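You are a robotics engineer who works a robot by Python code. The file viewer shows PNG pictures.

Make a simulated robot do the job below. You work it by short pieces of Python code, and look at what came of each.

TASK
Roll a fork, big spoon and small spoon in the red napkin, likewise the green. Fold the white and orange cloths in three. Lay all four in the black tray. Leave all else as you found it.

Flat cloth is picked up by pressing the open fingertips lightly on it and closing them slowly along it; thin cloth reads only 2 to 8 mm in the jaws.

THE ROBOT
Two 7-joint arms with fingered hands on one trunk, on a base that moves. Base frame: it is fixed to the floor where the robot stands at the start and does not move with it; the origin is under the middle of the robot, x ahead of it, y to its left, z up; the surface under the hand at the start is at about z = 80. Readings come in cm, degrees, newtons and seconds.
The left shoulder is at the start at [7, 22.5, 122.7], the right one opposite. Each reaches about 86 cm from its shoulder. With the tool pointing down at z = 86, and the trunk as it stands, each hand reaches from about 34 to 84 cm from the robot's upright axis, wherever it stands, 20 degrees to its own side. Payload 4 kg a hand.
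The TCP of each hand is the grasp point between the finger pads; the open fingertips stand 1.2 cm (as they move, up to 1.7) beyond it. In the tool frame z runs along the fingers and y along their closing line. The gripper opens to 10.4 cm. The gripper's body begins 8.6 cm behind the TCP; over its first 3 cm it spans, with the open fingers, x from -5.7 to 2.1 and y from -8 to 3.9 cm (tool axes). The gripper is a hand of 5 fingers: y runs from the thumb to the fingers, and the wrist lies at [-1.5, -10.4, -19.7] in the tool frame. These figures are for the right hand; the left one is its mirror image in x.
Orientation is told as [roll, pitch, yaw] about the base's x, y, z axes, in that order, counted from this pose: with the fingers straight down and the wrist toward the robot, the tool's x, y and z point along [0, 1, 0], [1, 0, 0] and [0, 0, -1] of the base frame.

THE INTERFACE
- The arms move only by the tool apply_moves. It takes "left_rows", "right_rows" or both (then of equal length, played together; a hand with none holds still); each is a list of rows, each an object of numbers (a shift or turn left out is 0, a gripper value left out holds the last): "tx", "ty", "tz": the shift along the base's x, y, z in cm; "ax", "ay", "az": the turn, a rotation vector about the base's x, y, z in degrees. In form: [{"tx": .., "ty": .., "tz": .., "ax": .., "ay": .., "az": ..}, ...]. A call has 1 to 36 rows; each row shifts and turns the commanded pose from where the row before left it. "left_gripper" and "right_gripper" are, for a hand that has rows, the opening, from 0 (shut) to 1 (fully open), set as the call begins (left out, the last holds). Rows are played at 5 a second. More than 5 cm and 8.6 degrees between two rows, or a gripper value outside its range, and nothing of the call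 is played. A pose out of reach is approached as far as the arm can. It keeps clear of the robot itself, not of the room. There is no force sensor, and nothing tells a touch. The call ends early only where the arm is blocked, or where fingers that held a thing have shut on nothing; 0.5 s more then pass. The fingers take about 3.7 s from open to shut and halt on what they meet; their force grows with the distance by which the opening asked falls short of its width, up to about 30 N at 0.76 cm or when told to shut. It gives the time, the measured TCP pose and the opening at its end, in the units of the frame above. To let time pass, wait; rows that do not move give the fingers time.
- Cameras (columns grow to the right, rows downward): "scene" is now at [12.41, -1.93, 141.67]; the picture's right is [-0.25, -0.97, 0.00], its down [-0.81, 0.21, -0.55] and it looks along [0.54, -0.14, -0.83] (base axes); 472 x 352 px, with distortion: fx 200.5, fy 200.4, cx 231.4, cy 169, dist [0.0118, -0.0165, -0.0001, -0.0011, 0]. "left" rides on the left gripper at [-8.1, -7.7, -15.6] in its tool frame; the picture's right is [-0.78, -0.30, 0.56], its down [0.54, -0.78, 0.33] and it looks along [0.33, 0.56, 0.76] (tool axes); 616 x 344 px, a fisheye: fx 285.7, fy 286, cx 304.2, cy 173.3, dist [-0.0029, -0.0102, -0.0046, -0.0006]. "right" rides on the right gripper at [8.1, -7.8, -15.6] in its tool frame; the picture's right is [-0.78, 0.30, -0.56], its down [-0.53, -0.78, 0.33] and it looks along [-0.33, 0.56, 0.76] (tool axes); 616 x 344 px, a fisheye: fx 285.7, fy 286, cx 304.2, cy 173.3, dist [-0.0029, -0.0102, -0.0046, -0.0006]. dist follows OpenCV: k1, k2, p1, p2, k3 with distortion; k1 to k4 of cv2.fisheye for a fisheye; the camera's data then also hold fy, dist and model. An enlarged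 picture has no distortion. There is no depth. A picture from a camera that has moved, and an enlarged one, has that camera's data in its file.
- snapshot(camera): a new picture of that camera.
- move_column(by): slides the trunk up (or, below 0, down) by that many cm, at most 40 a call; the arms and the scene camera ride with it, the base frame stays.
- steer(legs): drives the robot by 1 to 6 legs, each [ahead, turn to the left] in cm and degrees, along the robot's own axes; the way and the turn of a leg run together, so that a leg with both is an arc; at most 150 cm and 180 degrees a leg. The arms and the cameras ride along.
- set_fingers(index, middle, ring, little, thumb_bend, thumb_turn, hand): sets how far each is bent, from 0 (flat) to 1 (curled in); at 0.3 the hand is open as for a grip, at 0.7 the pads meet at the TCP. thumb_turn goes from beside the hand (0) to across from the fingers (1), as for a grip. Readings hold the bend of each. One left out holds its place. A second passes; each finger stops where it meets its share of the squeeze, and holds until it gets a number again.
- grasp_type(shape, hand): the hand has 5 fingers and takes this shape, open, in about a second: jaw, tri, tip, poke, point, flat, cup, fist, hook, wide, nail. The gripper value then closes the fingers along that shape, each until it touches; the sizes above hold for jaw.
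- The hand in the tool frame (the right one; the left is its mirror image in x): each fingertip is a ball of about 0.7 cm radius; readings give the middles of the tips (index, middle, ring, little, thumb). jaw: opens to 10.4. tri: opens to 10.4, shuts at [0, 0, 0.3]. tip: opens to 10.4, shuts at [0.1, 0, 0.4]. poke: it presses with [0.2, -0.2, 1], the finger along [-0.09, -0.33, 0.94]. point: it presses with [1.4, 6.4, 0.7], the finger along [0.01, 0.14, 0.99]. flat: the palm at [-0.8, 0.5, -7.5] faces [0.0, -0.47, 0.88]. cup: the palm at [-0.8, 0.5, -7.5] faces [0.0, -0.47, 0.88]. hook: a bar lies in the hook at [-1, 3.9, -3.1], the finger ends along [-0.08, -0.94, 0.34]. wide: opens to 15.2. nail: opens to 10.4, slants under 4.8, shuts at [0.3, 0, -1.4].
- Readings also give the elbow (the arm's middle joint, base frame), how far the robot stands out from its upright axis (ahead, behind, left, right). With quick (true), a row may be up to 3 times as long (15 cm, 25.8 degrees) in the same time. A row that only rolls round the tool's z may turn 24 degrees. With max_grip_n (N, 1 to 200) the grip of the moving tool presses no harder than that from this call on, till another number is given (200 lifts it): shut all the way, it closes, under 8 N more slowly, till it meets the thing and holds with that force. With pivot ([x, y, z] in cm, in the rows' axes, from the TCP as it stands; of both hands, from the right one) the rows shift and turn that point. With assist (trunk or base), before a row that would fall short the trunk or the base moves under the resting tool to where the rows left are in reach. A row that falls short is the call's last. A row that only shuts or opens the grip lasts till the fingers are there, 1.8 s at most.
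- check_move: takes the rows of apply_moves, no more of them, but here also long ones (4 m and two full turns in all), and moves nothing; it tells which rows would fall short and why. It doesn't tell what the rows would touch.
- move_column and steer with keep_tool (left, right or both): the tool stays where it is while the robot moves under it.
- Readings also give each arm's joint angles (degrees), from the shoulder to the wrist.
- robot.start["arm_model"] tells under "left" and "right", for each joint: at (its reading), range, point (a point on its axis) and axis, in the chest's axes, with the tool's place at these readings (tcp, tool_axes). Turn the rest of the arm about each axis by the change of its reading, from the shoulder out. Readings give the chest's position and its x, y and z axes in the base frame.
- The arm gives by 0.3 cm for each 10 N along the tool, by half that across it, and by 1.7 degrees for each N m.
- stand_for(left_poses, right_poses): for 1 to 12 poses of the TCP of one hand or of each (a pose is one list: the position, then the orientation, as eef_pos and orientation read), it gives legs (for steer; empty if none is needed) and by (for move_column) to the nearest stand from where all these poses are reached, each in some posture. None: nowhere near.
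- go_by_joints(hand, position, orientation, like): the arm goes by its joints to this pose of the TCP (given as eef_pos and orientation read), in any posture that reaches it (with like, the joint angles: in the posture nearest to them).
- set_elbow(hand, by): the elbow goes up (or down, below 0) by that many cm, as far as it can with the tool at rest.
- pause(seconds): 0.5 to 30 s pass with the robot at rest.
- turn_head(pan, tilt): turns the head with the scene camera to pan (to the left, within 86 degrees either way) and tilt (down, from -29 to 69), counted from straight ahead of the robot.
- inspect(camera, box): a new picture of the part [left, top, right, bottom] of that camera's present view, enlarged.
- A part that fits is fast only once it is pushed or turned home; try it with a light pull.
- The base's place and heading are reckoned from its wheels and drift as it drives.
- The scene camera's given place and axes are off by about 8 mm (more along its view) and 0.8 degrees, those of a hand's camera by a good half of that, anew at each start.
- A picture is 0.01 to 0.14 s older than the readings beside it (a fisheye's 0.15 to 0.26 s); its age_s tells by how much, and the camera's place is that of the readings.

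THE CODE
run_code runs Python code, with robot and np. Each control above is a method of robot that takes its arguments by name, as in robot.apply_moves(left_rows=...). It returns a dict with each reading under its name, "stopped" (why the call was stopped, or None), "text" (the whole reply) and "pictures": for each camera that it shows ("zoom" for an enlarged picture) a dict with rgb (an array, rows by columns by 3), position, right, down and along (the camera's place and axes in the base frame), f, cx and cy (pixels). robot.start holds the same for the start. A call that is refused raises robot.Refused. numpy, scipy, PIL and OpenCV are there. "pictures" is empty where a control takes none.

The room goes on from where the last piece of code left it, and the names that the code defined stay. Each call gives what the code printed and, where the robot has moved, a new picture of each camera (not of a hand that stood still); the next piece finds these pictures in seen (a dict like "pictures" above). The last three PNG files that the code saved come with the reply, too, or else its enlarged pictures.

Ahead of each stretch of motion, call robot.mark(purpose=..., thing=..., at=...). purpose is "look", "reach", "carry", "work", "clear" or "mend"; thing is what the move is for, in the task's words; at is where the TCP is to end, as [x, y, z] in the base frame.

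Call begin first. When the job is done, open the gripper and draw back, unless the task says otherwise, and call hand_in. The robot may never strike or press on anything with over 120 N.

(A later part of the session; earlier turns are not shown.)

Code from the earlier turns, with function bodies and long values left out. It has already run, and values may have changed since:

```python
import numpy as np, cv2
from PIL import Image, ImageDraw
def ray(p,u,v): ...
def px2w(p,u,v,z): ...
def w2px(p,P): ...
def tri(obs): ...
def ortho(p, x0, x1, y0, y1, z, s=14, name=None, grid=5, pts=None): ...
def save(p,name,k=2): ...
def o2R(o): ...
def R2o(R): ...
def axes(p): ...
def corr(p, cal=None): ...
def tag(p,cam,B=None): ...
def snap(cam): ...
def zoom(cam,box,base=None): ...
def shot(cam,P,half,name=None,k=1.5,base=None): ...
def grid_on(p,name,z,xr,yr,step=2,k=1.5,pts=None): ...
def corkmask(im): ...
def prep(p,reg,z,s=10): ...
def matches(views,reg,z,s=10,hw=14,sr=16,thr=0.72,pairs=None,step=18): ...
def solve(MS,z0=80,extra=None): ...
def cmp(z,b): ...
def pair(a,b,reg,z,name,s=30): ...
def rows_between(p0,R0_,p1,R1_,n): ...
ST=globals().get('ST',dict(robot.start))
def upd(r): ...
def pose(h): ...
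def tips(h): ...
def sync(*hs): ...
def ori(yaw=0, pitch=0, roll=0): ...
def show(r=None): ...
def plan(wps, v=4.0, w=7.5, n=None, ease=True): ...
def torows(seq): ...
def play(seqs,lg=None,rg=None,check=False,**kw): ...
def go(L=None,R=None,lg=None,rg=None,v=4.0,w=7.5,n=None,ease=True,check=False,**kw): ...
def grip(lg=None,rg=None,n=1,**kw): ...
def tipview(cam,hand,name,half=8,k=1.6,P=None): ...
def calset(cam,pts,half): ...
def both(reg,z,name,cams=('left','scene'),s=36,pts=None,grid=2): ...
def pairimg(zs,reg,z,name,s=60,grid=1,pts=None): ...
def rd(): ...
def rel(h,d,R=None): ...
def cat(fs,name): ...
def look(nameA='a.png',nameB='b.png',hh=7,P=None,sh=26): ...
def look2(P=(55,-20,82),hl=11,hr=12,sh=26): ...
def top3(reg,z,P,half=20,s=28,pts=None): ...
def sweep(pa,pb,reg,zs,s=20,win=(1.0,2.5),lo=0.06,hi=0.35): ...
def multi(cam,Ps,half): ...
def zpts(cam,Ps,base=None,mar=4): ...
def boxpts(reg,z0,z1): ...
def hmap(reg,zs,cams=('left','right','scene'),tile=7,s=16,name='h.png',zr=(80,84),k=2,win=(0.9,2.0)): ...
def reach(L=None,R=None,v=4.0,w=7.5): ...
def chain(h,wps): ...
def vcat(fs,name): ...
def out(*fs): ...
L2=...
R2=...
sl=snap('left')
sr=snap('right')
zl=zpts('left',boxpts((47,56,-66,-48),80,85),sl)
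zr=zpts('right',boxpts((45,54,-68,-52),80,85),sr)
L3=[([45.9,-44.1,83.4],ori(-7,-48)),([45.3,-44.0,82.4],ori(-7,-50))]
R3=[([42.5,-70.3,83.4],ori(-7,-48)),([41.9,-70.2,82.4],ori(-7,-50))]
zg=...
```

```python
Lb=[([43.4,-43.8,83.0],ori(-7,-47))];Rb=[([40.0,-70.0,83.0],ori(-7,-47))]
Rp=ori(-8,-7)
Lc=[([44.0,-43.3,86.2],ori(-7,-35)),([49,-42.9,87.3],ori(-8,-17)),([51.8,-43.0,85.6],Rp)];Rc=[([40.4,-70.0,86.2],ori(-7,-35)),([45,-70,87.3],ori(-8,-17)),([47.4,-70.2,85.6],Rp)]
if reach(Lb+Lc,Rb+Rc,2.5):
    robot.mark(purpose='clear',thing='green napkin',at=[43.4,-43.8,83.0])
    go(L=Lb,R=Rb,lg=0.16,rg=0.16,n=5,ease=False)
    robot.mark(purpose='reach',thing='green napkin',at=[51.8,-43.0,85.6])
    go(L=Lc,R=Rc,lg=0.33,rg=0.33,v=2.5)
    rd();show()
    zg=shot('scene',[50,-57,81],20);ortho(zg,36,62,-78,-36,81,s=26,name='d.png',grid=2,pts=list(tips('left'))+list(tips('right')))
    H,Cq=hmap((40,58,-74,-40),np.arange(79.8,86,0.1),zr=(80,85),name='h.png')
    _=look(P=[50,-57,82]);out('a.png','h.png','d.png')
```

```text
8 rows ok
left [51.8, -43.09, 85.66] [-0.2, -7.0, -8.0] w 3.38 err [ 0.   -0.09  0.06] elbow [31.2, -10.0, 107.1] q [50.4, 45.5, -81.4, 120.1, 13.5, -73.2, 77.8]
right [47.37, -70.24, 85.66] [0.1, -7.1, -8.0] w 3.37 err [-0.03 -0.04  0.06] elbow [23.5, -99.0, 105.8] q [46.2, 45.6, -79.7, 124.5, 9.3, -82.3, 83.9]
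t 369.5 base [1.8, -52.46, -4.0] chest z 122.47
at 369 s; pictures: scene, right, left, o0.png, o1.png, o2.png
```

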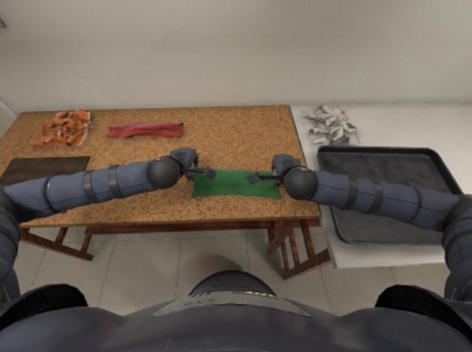

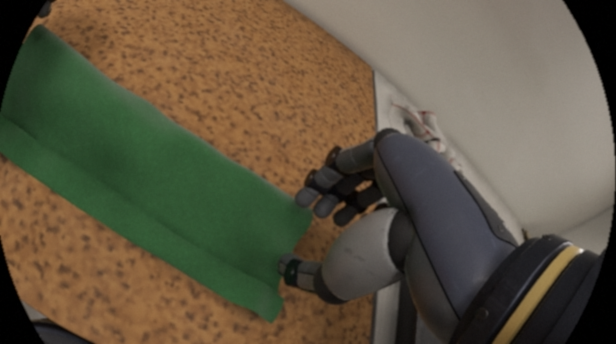

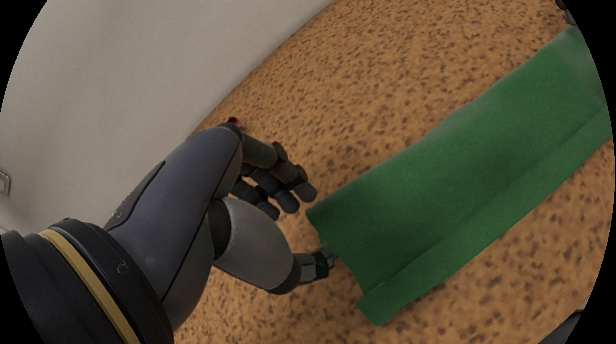

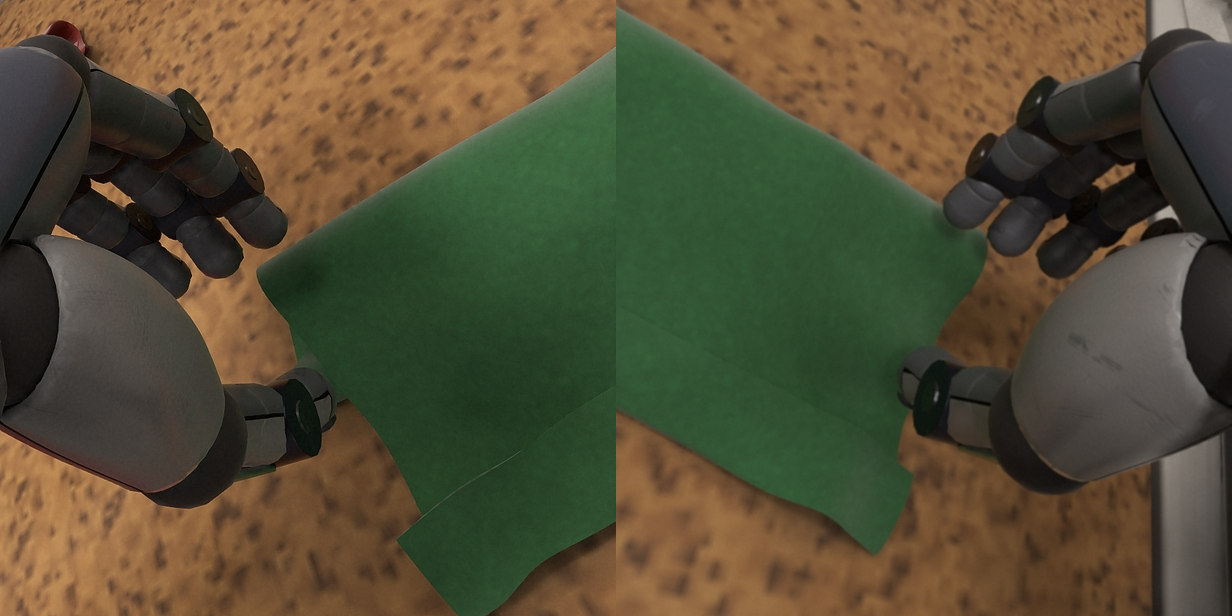

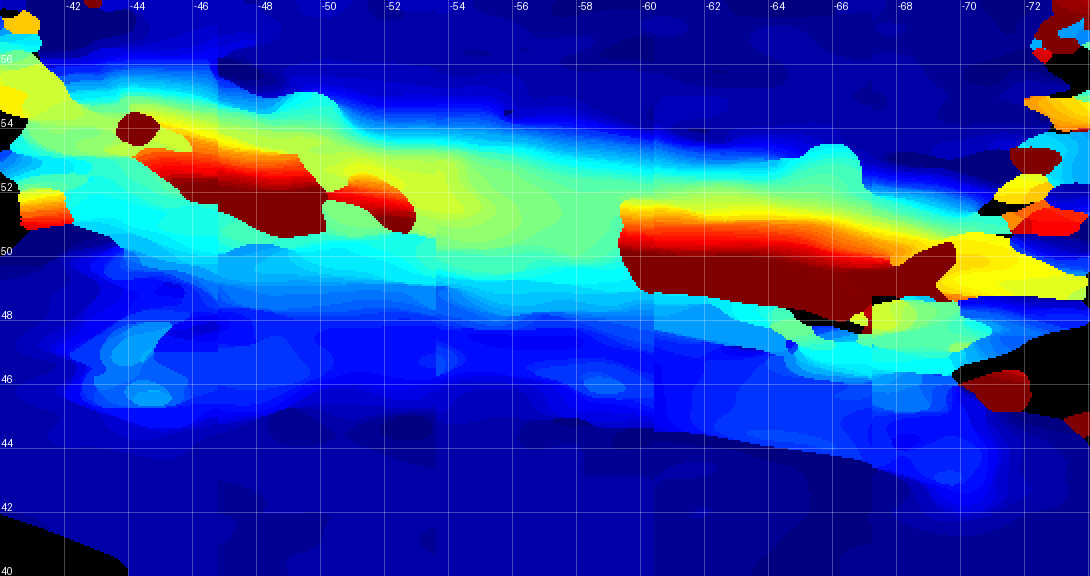

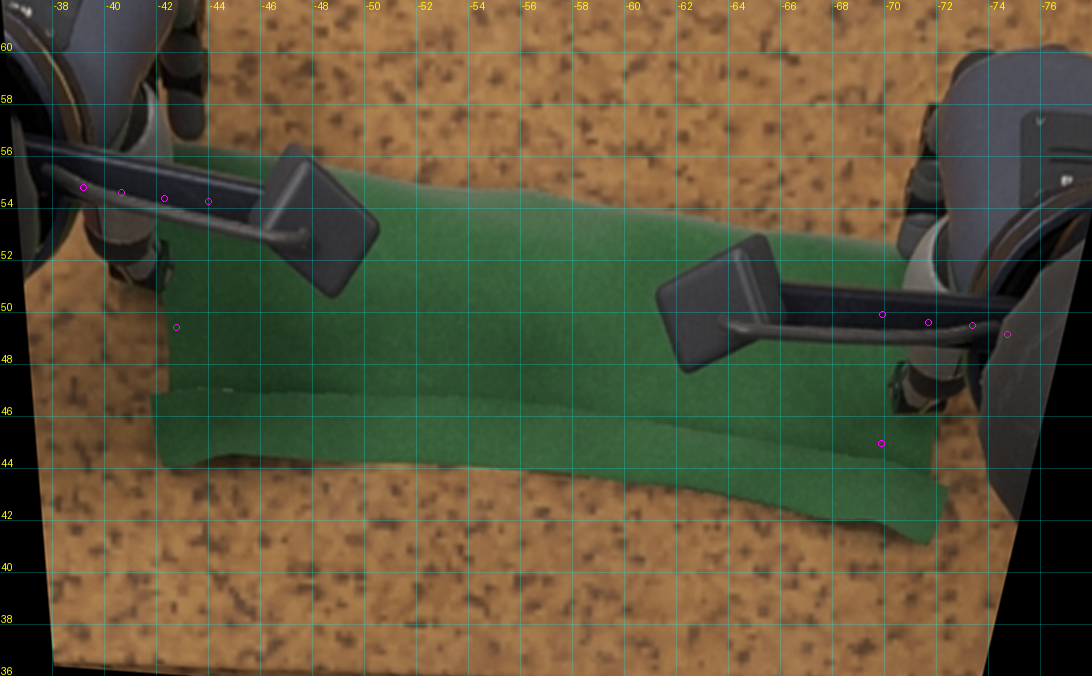

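```python
Lp=[([51.9,-43.5,83.6],Rp),([52.0,-43.5,81.2],Rp)];Rp_=[([47.6,-70.6,83.6],Rp),([47.7,-70.6,81.2],Rp)]
Lf=[([52.5,-43.4,83.6],ori(-8,-2)),([55.2,-43.8,85.4],ori(-8,8)),([58.7,-44.2,84.9],ori(-8,18)),([61.3,-44.5,82.9],ori(-8,24))]
Rf=[([48.2,-70.9,83.6],ori(-8,-2)),([50.9,-71.3,85.4],ori(-8,8)),([54.4,-71.8,84.9],ori(-8,18)),([57.0,-72.1,82.9],ori(-8,24))]
Ld=[([70,-45,82.4],ori(-5,12)),([79.3,-45.4,82.3],ori(-3,-4))];Rd=[([67.3,-72.7,82.4],ori(-5,12)),([78.1,-73.2,82.3],ori(-3,-4))]
if reach(Lp+Lf+Ld,Rp_+Rf+Rd,2):
    robot.mark(purpose='reach',thing='green napkin',at=[52.0,-43.5,81.2])
    go(L=Lp,R=Rp_,v=1.3)
    show();a0=look()
    grip(0,0,max_grip_n=22)
    print(ST['left_fingertips'],ST['right_fingertips'])
    robot.mark(purpose='work',thing='green napkin',at=[61.3,-44.5,82.9])
    go(L=Lf[:2],R=Rf[:2],v=1.2)
    Image.open('a.png').copy().save('c.png')
    rd();show();_=look(P=[50,-57,82]);out('c.png','a.png','b.png')
```

```text
21 rows ok
left [51.9, -43.61, 81.53] [-0.2, -7.2, -8.0] w 3.4 err [-0.1  -0.11  0.33] elbow [30.6, -11.0, 105.1] q [46.3, 43.0, -82.7, 114.3, 8.0, -69.0, 79.5]
right [47.64, -70.7, 81.55] [0.2, -7.3, -8.0] w 3.42 err [-0.06 -0.1   0.35] elbow [22.9, -98.7, 104.8] q [43.5, 45.1, -82.4, 118.7, 4.7, -76.5, 86.2]
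t 370.7 base [1.8, -52.46, -4.0] chest z 122.5
[[-0.59, 0.08, 0.41], [1.01, 0.37, 0.46], [2.76, -0.03, 0.17], [4.29, 0.09, -1.21], [0.11, -1.11, 0.36]] [[0.83, 0.27, 0.31], [-1.2, 0.16, 0.37], [-2.81, -0.08, 0.15], [-4.29, 0.13, -1.19], [0.03, -1.09, 0.26]]
left [55.18, -43.93, 85.47] [-0.1, 8.2, -7.8] w 0.0 err [-0.02 -0.13  0.07] elbow [35.0, -13.2, 108.6] q [58.2, 38.8, -78.5, 105.2, 38.2, -74.2, 65.0]
right [50.9, -71.36, 85.44] [-0.2, 7.8, -8.1] w 0.0 err [ 0.   -0.06  0.04] elbow [26.6, -98.0, 107.7] q [53.6, 42.8, -75.2, 111.3, 34.1, -79.5, 71.9]
t 378.3 base [1.8, -52.46, -4.0] chest z 122.5
at 379 s; pictures: scene, right, left, o0.png, o1.png, o2.png
```

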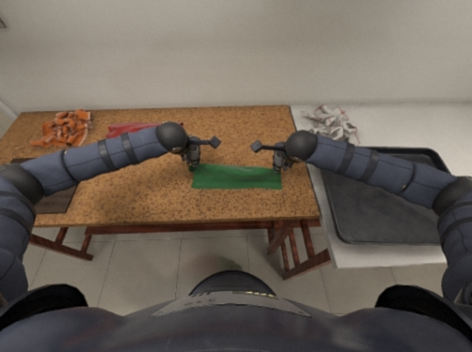

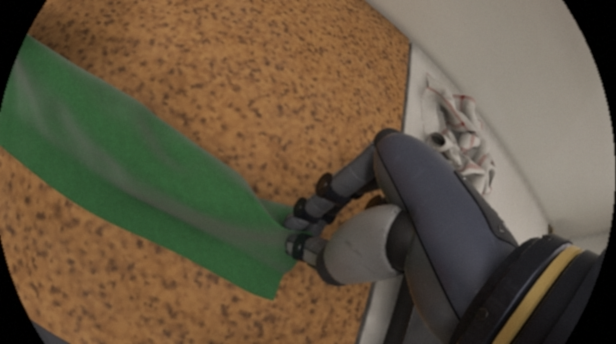

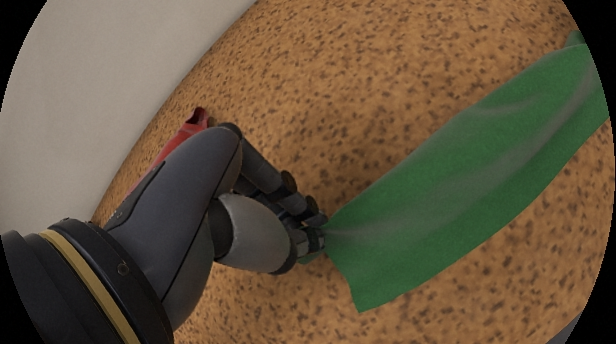

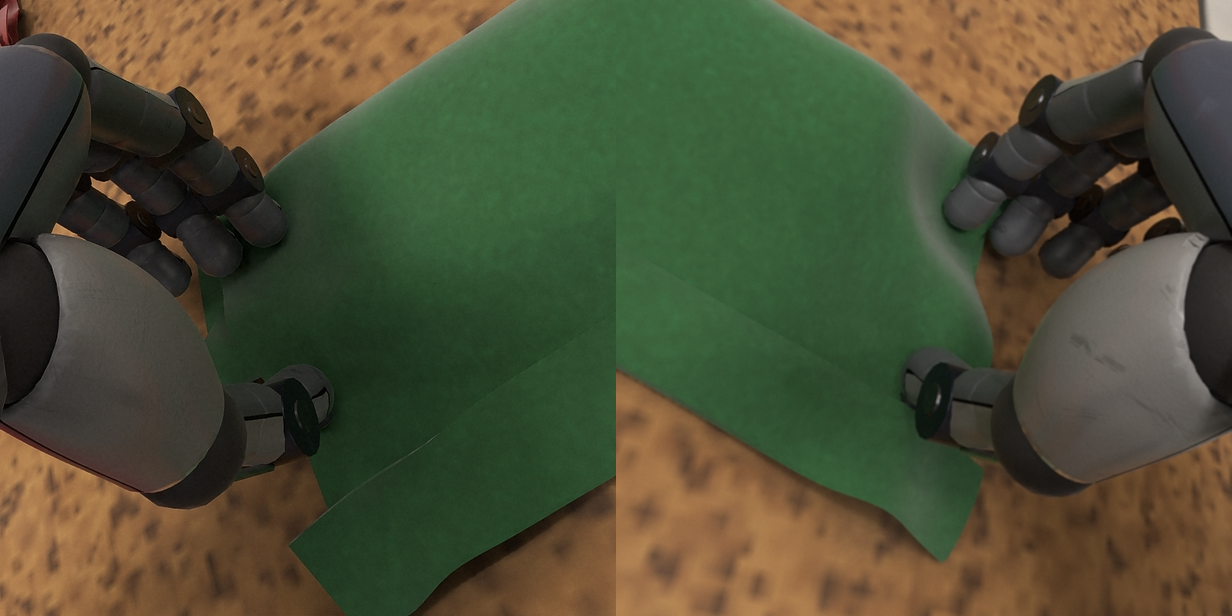

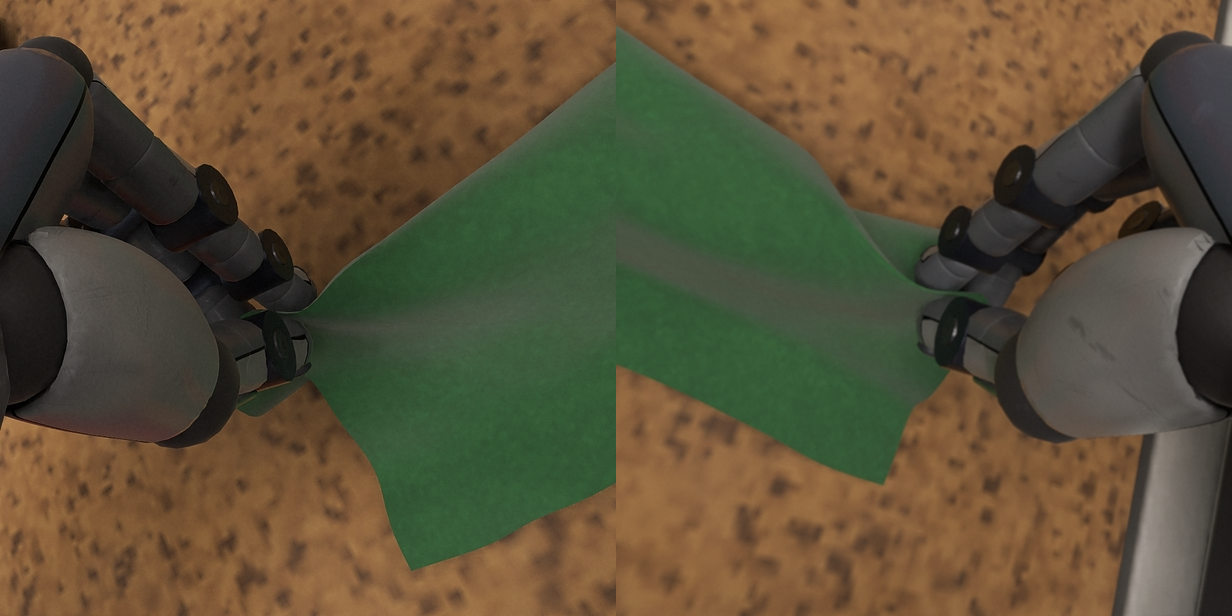

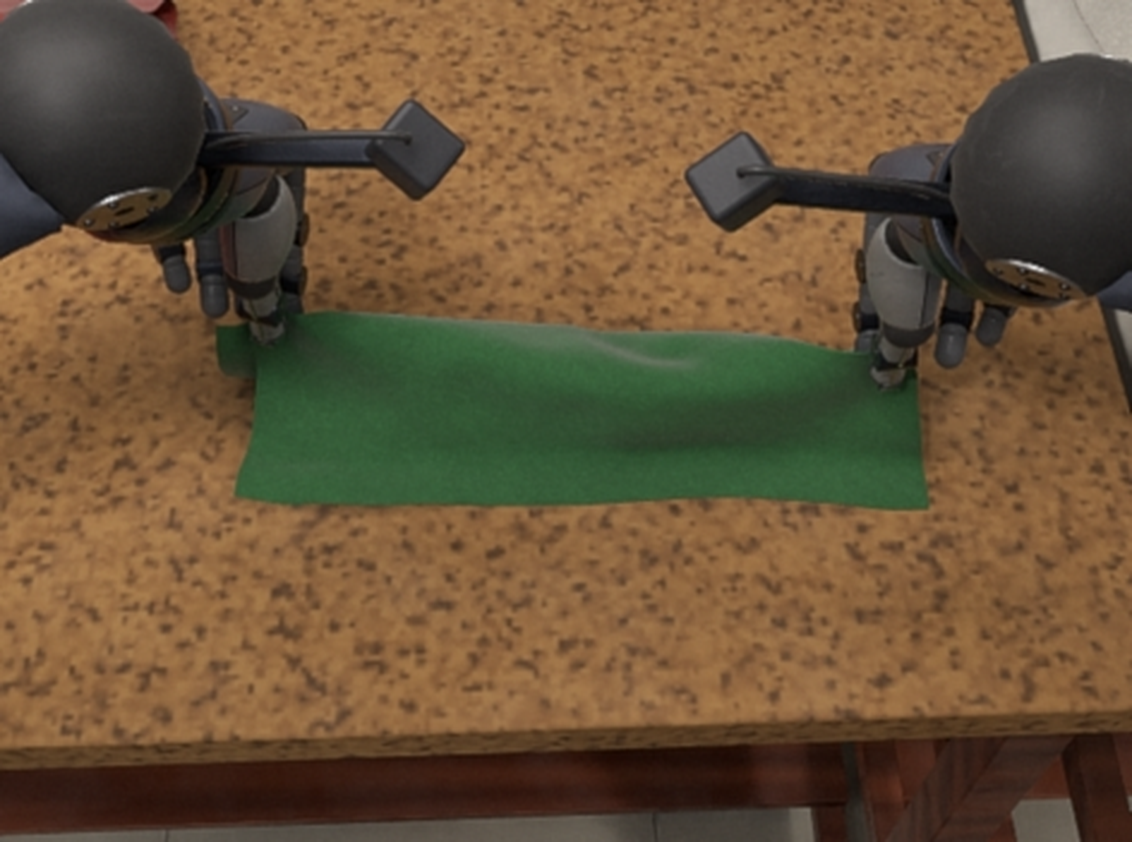

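```python
zg=shot('scene',[53,-57,81],20);ortho(zg,40,64,-78,-36,81,s=26,name='d.png',grid=2,pts=list(tips('left'))+list(tips('right')))
z1=shot('scene',[54,-43,82.5],6,'l.png',1.2);z2=shot('scene',[50,-70.5,82.5],6,'r.png',1.2);cat(['l.png','r.png'],'a.png')
z3=shot('left',[50,-69,82],7,'l.png',1.1);z4=shot('right',[54,-45,82],7,'r.png',1.1);cat(['l.png','r.png'],'b.png')
out('a.png','b.png','d.png')
```

```text
at 379 s; pictures: o0.png, o1.png, o2.png
```

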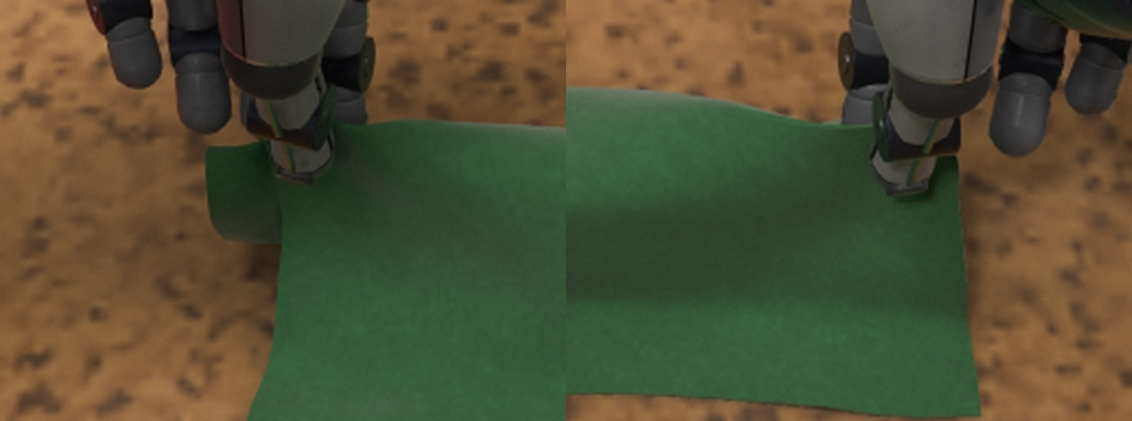

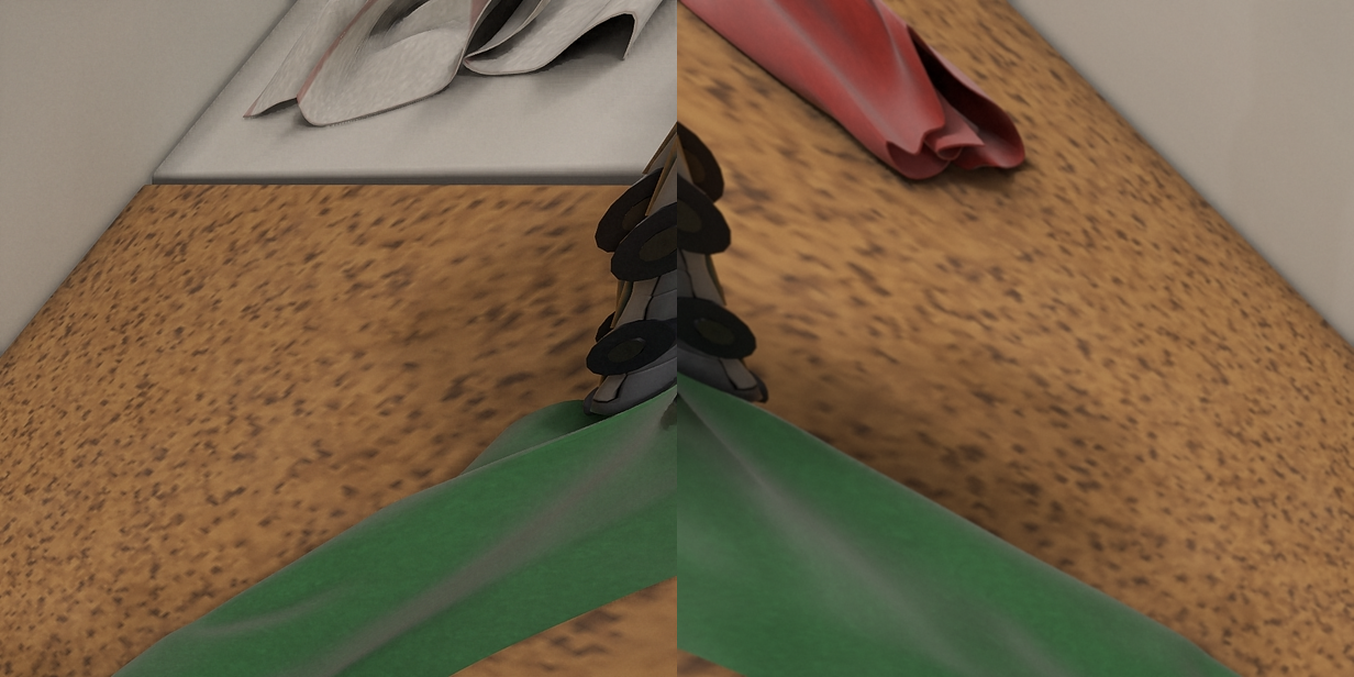

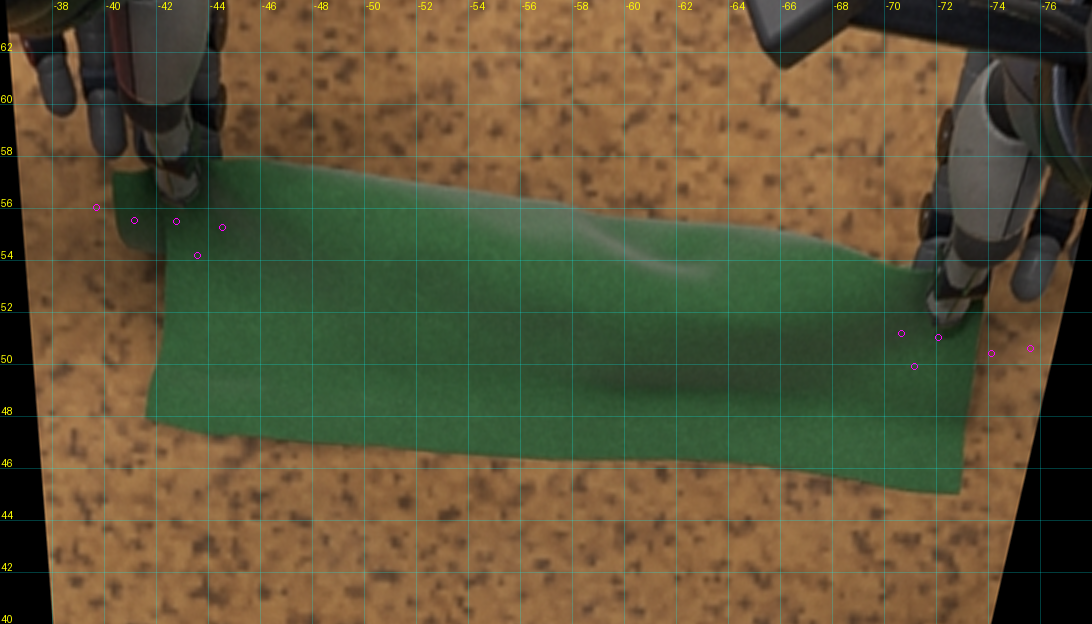

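```python
Lf2=[([58.8,-44.2,85.2],ori(-8,18)),([62,-44.6,83.2],ori(-8,24))]
Rf2=[([54.8,-71.8,85.2],ori(-8,18)),([58.2,-72.2,83.2],ori(-8,24))]
go(L=Lf2,R=Rf2,v=1.2)
rd();show()
zg=shot('scene',[56,-57,81],20);ortho(zg,44,68,-78,-36,81,s=26,name='d.png',grid=2,pts=list(tips('left'))+list(tips('right')))
_=look(P=[55,-57,82]);out('a.png','b.png','d.png')
```

```text
left [61.85, -44.7, 83.26] [-0.1, 24.0, -7.8] w 0.0 err [-0.15 -0.1   0.06] elbow [39.3, -20.7, 109.6] q [64.3, 24.7, -77.4, 71.7, 58.6, -74.3, 43.6]
right [58.14, -72.28, 83.23] [0.0, 24.2, -8.1] w 0.0 err [-0.06 -0.08  0.03] elbow [32.0, -92.4, 108.5] q [60.4, 30.4, -72.9, 78.4, 55.2, -77.7, 50.4]
t 381.3 base [1.8, -52.46, -4.0] chest z 122.53
at 382 s; pictures: scene, right, left, o0.png, o1.png, o2.png
```

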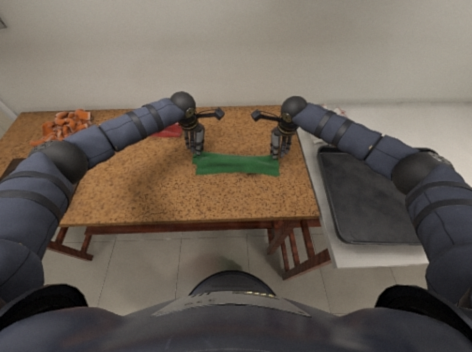

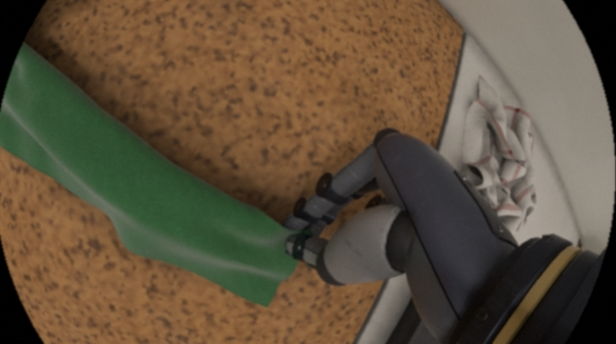

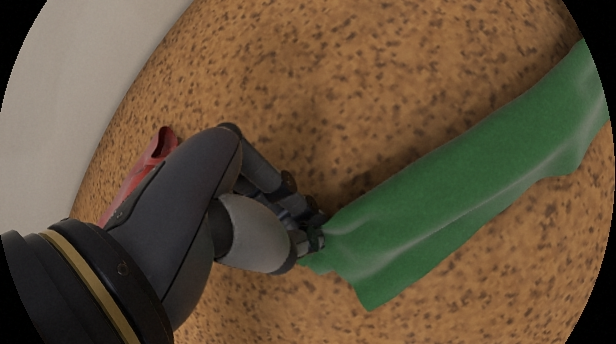

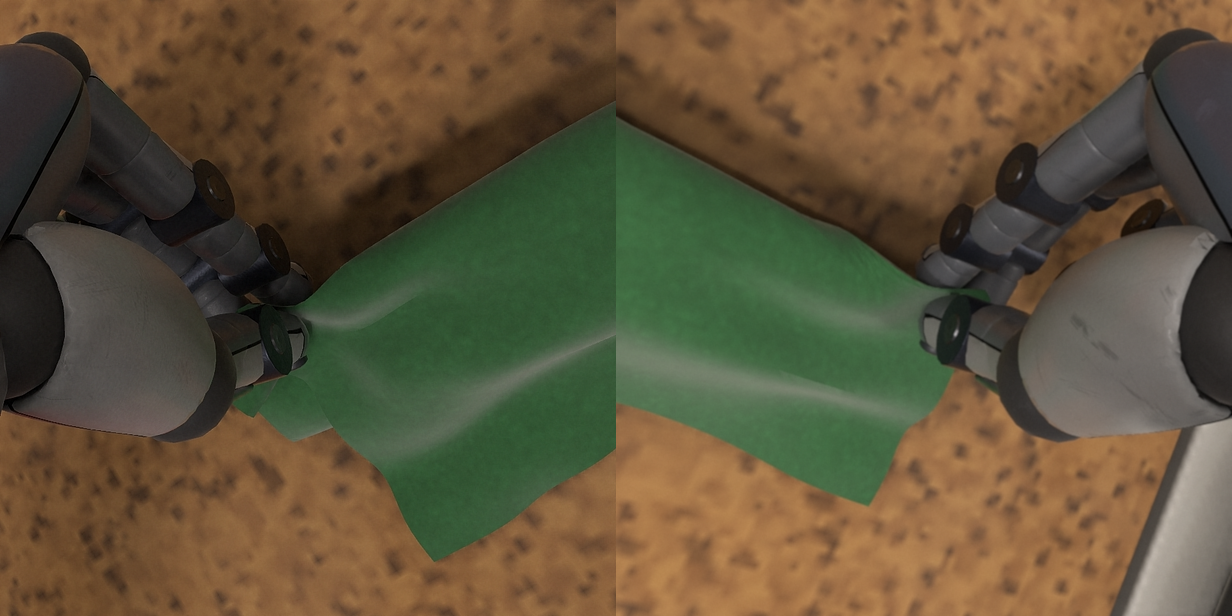

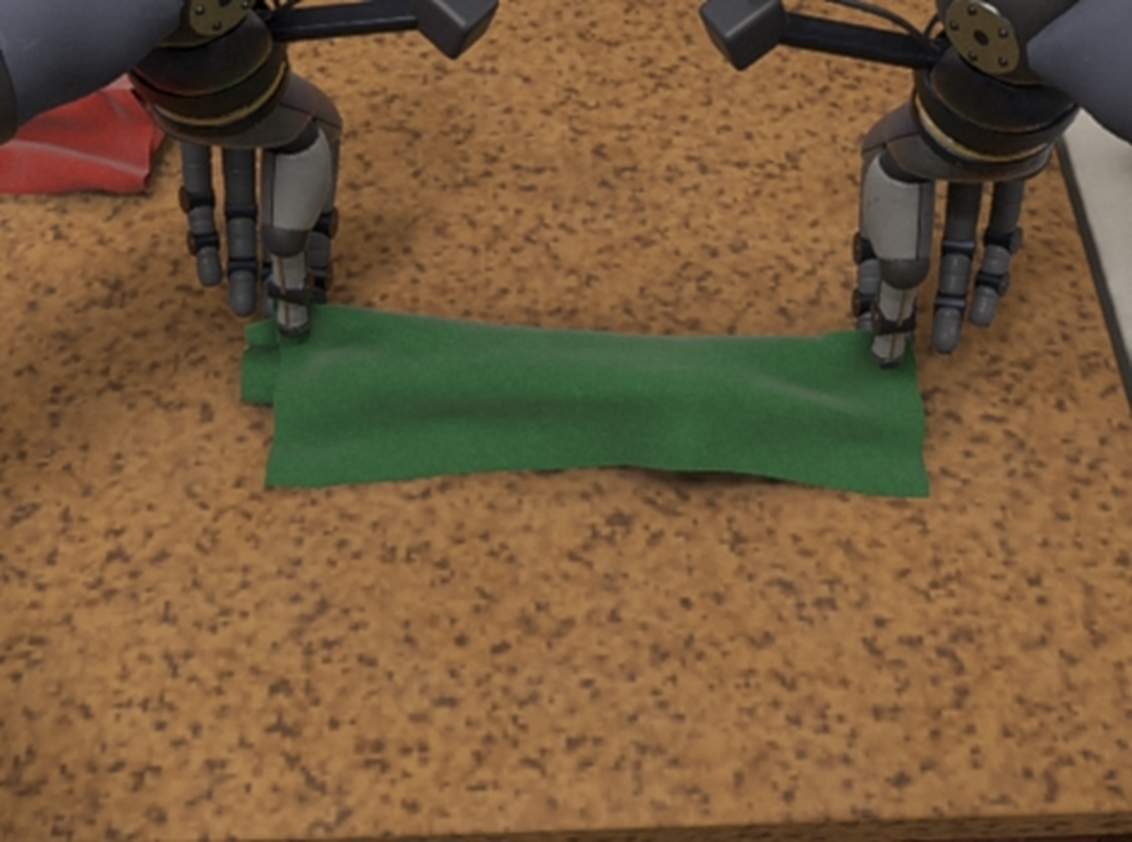

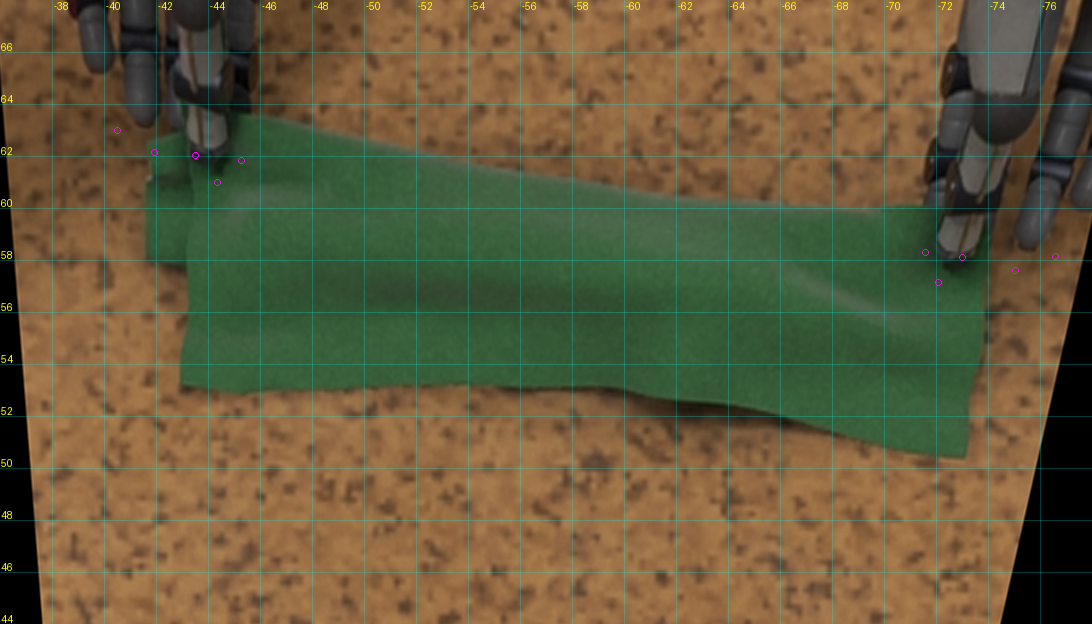

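```python
Ld=[([65,-44.9,82.4],ori(-7,20)),([72,-45.2,82.3],ori(-5,9)),([80.3,-45.4,82.1],ori(-3,-7))];Rd=[([61.8,-72.5,82.4],ori(-7,20)),([69.8,-72.9,82.3],ori(-5,9)),([79.1,-73.2,82.1],ori(-3,-7))]
if reach(Ld,Rd,2):
    robot.mark(purpose='carry',thing='green napkin',at=[80.3,-45.4,82.1])
    go(L=Ld,R=Rd,v=2)
    rd();show()
    zg=shot('scene',[76,-59,81],20);ortho(zg,64,88,-78,-36,81,s=26,name='d.png',grid=2,pts=list(tips('left'))+list(tips('right')))
    _=look(P=[75,-59,82]);out('a.png','b.png','d.png')
```

```text
12 rows ok
left [80.15, -45.47, 82.22] [-0.2, -6.7, -3.1] w 0.0 err [-0.15 -0.07  0.12] elbow [40.7, -30.2, 109.2] q [65.1, 7.9, -75.4, 33.4, 38.1, -38.5, 43.4]
right [79.08, -73.17, 82.22] [0.2, -7.0, -3.0] w 0.0 err [-0.02  0.03  0.12] elbow [37.1, -80.4, 109.2] q [65.0, 7.9, -71.3, 28.6, 42.6, -34.8, 32.6]
t 384.5 base [1.8, -52.46, -4.0] chest z 122.56
at 385 s; pictures: scene, right, left, o0.png, o1.png, o2.png
```

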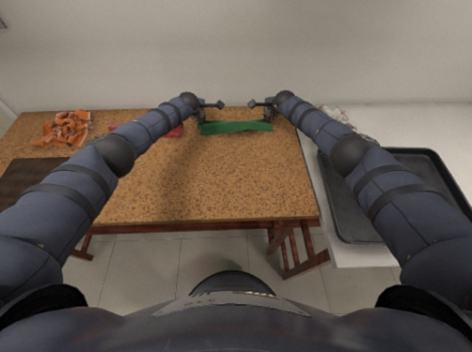

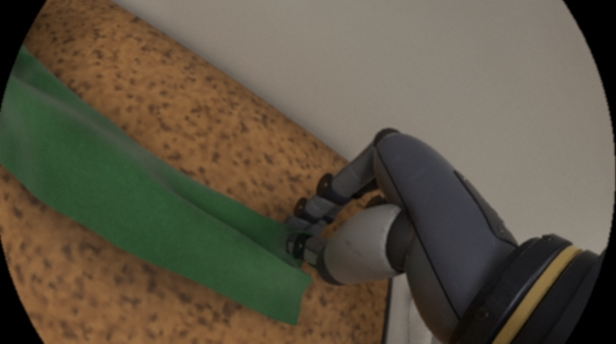

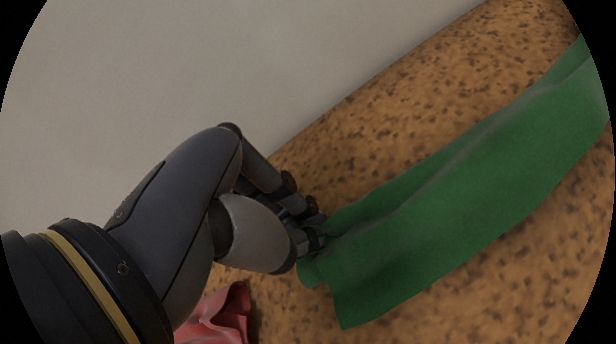

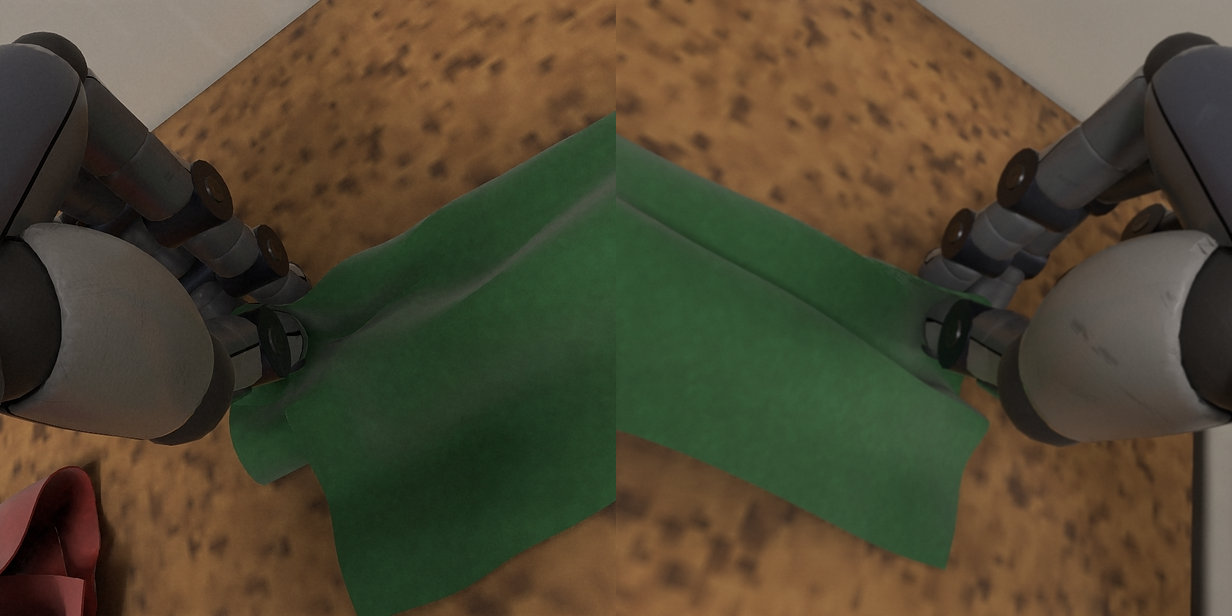

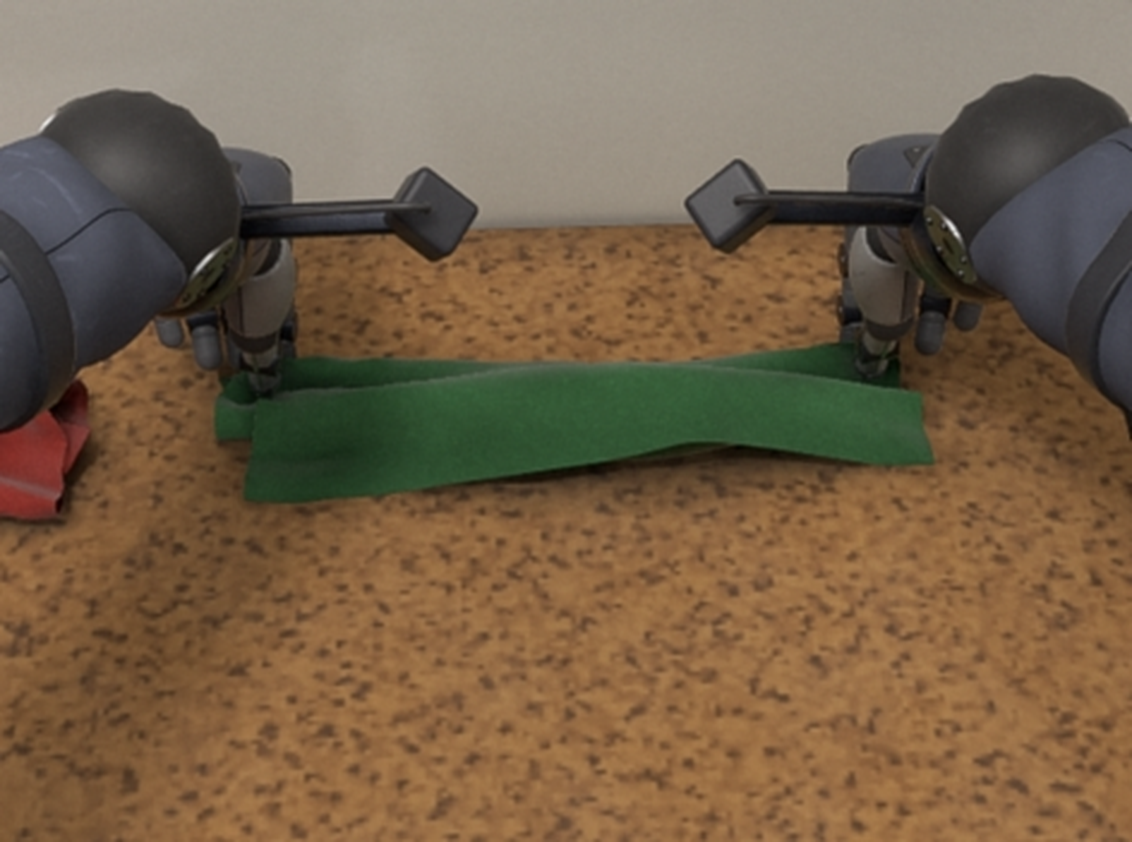

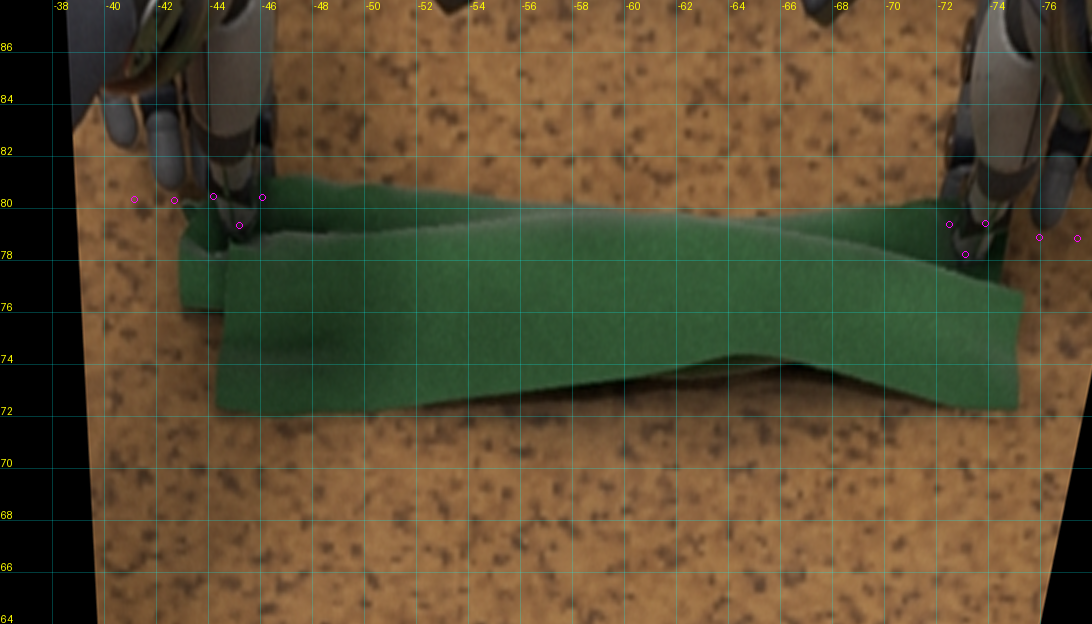

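```python
robot.mark(purpose='clear',thing='green napkin',at=[77,-42,90])
Rr=ori(-3,-7)
go(L=[([80.7,-45.4,82.0],Rr)],R=[([79.5,-73.2,82.0],Rr)],lg=0.16,rg=0.16,n=3)
go(L=[([80.3,-44.8,85.5],ori(-3,-9)),([72,-38,93],ori(-3,-10))],R=[([79.2,-73.8,85.5],ori(-3,-9)),([71,-80,93],ori(-10,-10))],v=3)
rd();show()
zg=shot('scene',[76,-59,81],20);ortho(zg,64,88,-78,-36,81,s=26,name='d.png',grid=2)
save(zg,'b.png',2)
z3=shot('left',[77,-45,81.5],7,'l.png',1.1);z4=shot('right',[76,-73,81.5],7,'r.png',1.1);cat(['l.png','r.png'],'a.png')
out('a.png','b.png','d.png')
```

```text
left [71.93, -38.1, 93.1] [0.1, -10.0, -2.9] w 1.75 err [-0.07 -0.1   0.1 ] elbow [36.9, -13.5, 112.5] q [67.0, 38.5, -76.2, 86.1, 33.4, -58.5, 59.0]
right [70.92, -80.14, 92.99] [0.1, -10.1, -9.7] w 1.68 err [-0.08 -0.14 -0.01] elbow [30.8, -95.9, 111.4] q [64.3, 37.4, -70.4, 80.7, 32.1, -58.9, 56.3]
t 387.7 base [1.8, -52.46, -4.0] chest z 122.61
at 388 s; pictures: scene, right, left, o0.png, o1.png, o2.png
```

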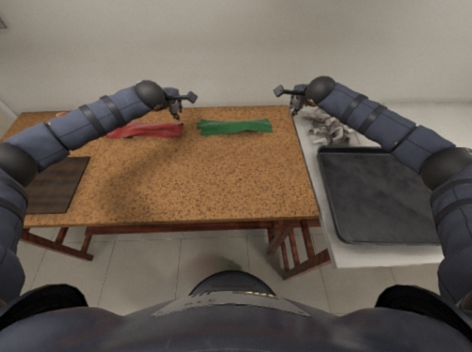

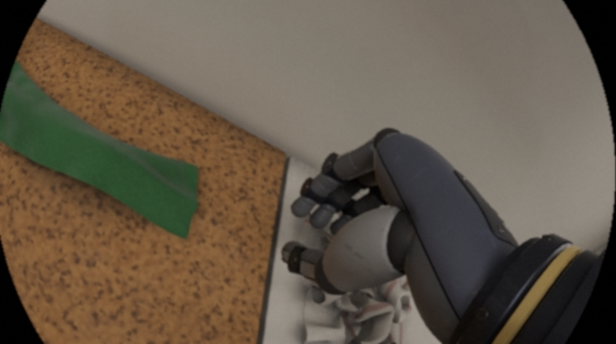

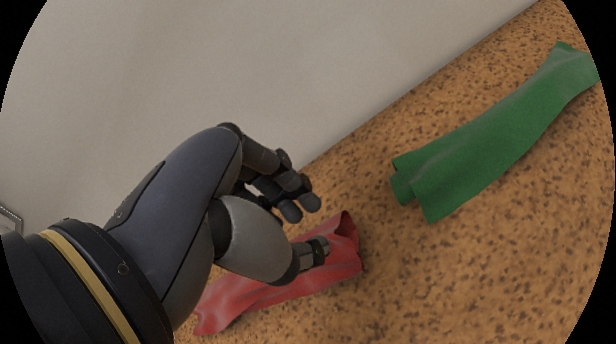

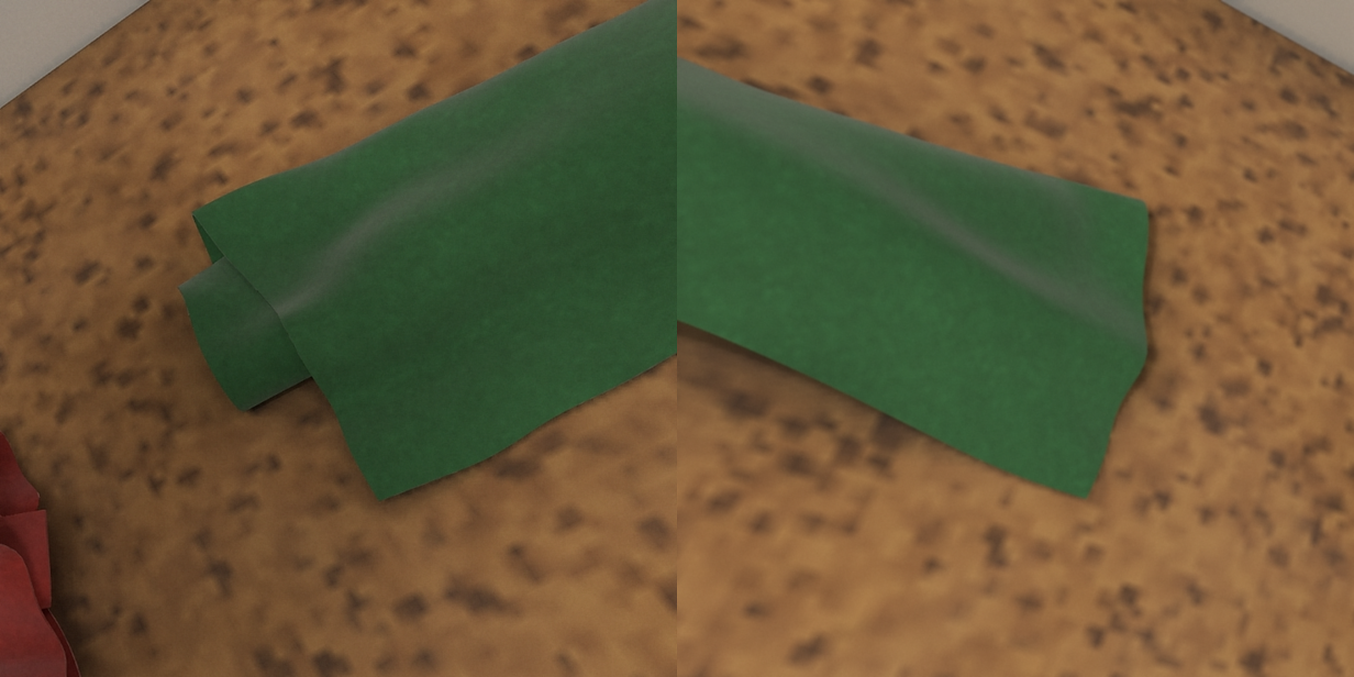

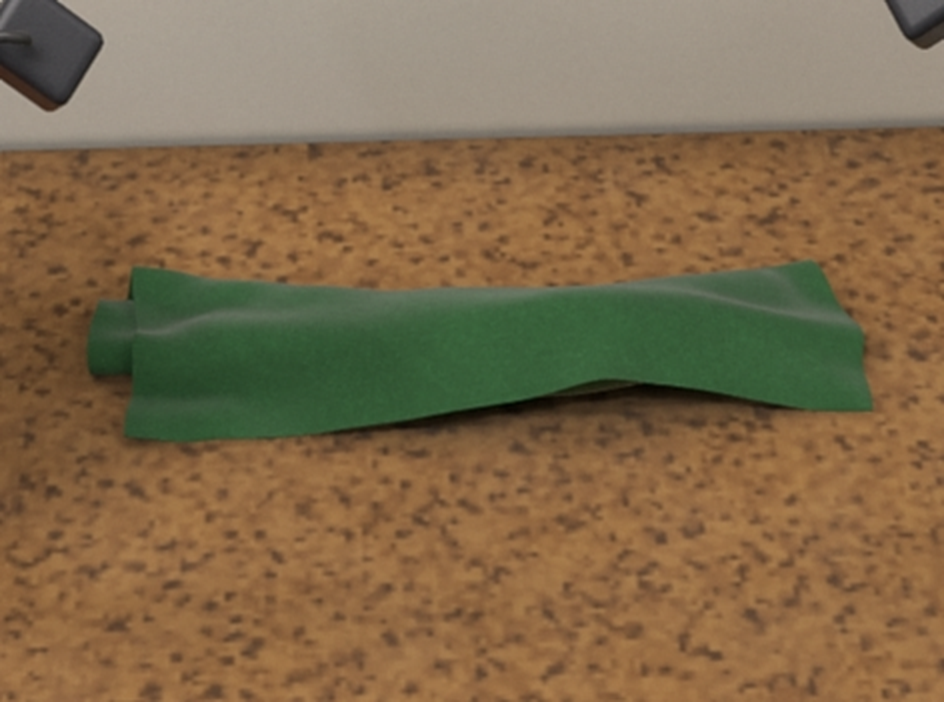

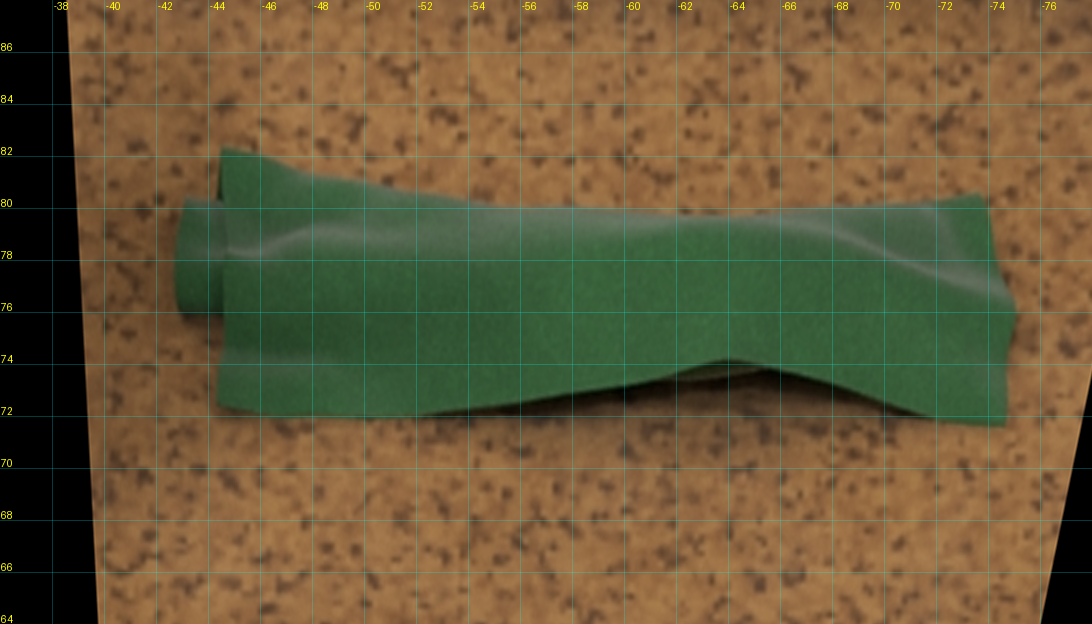

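```python
zw=shot('scene',[73,-101,81.5],17,'a.png',2.0)
ortho(zw,58,90,-118,-84,81.5,s=28,name='b.png',grid=2)
zr=zpts('right',boxpts((60,86,-108,-90),80,84));save(zr,'c.png',1.6)
```

```text
at 388 s; pictures: a.png, b.png, c.png
```

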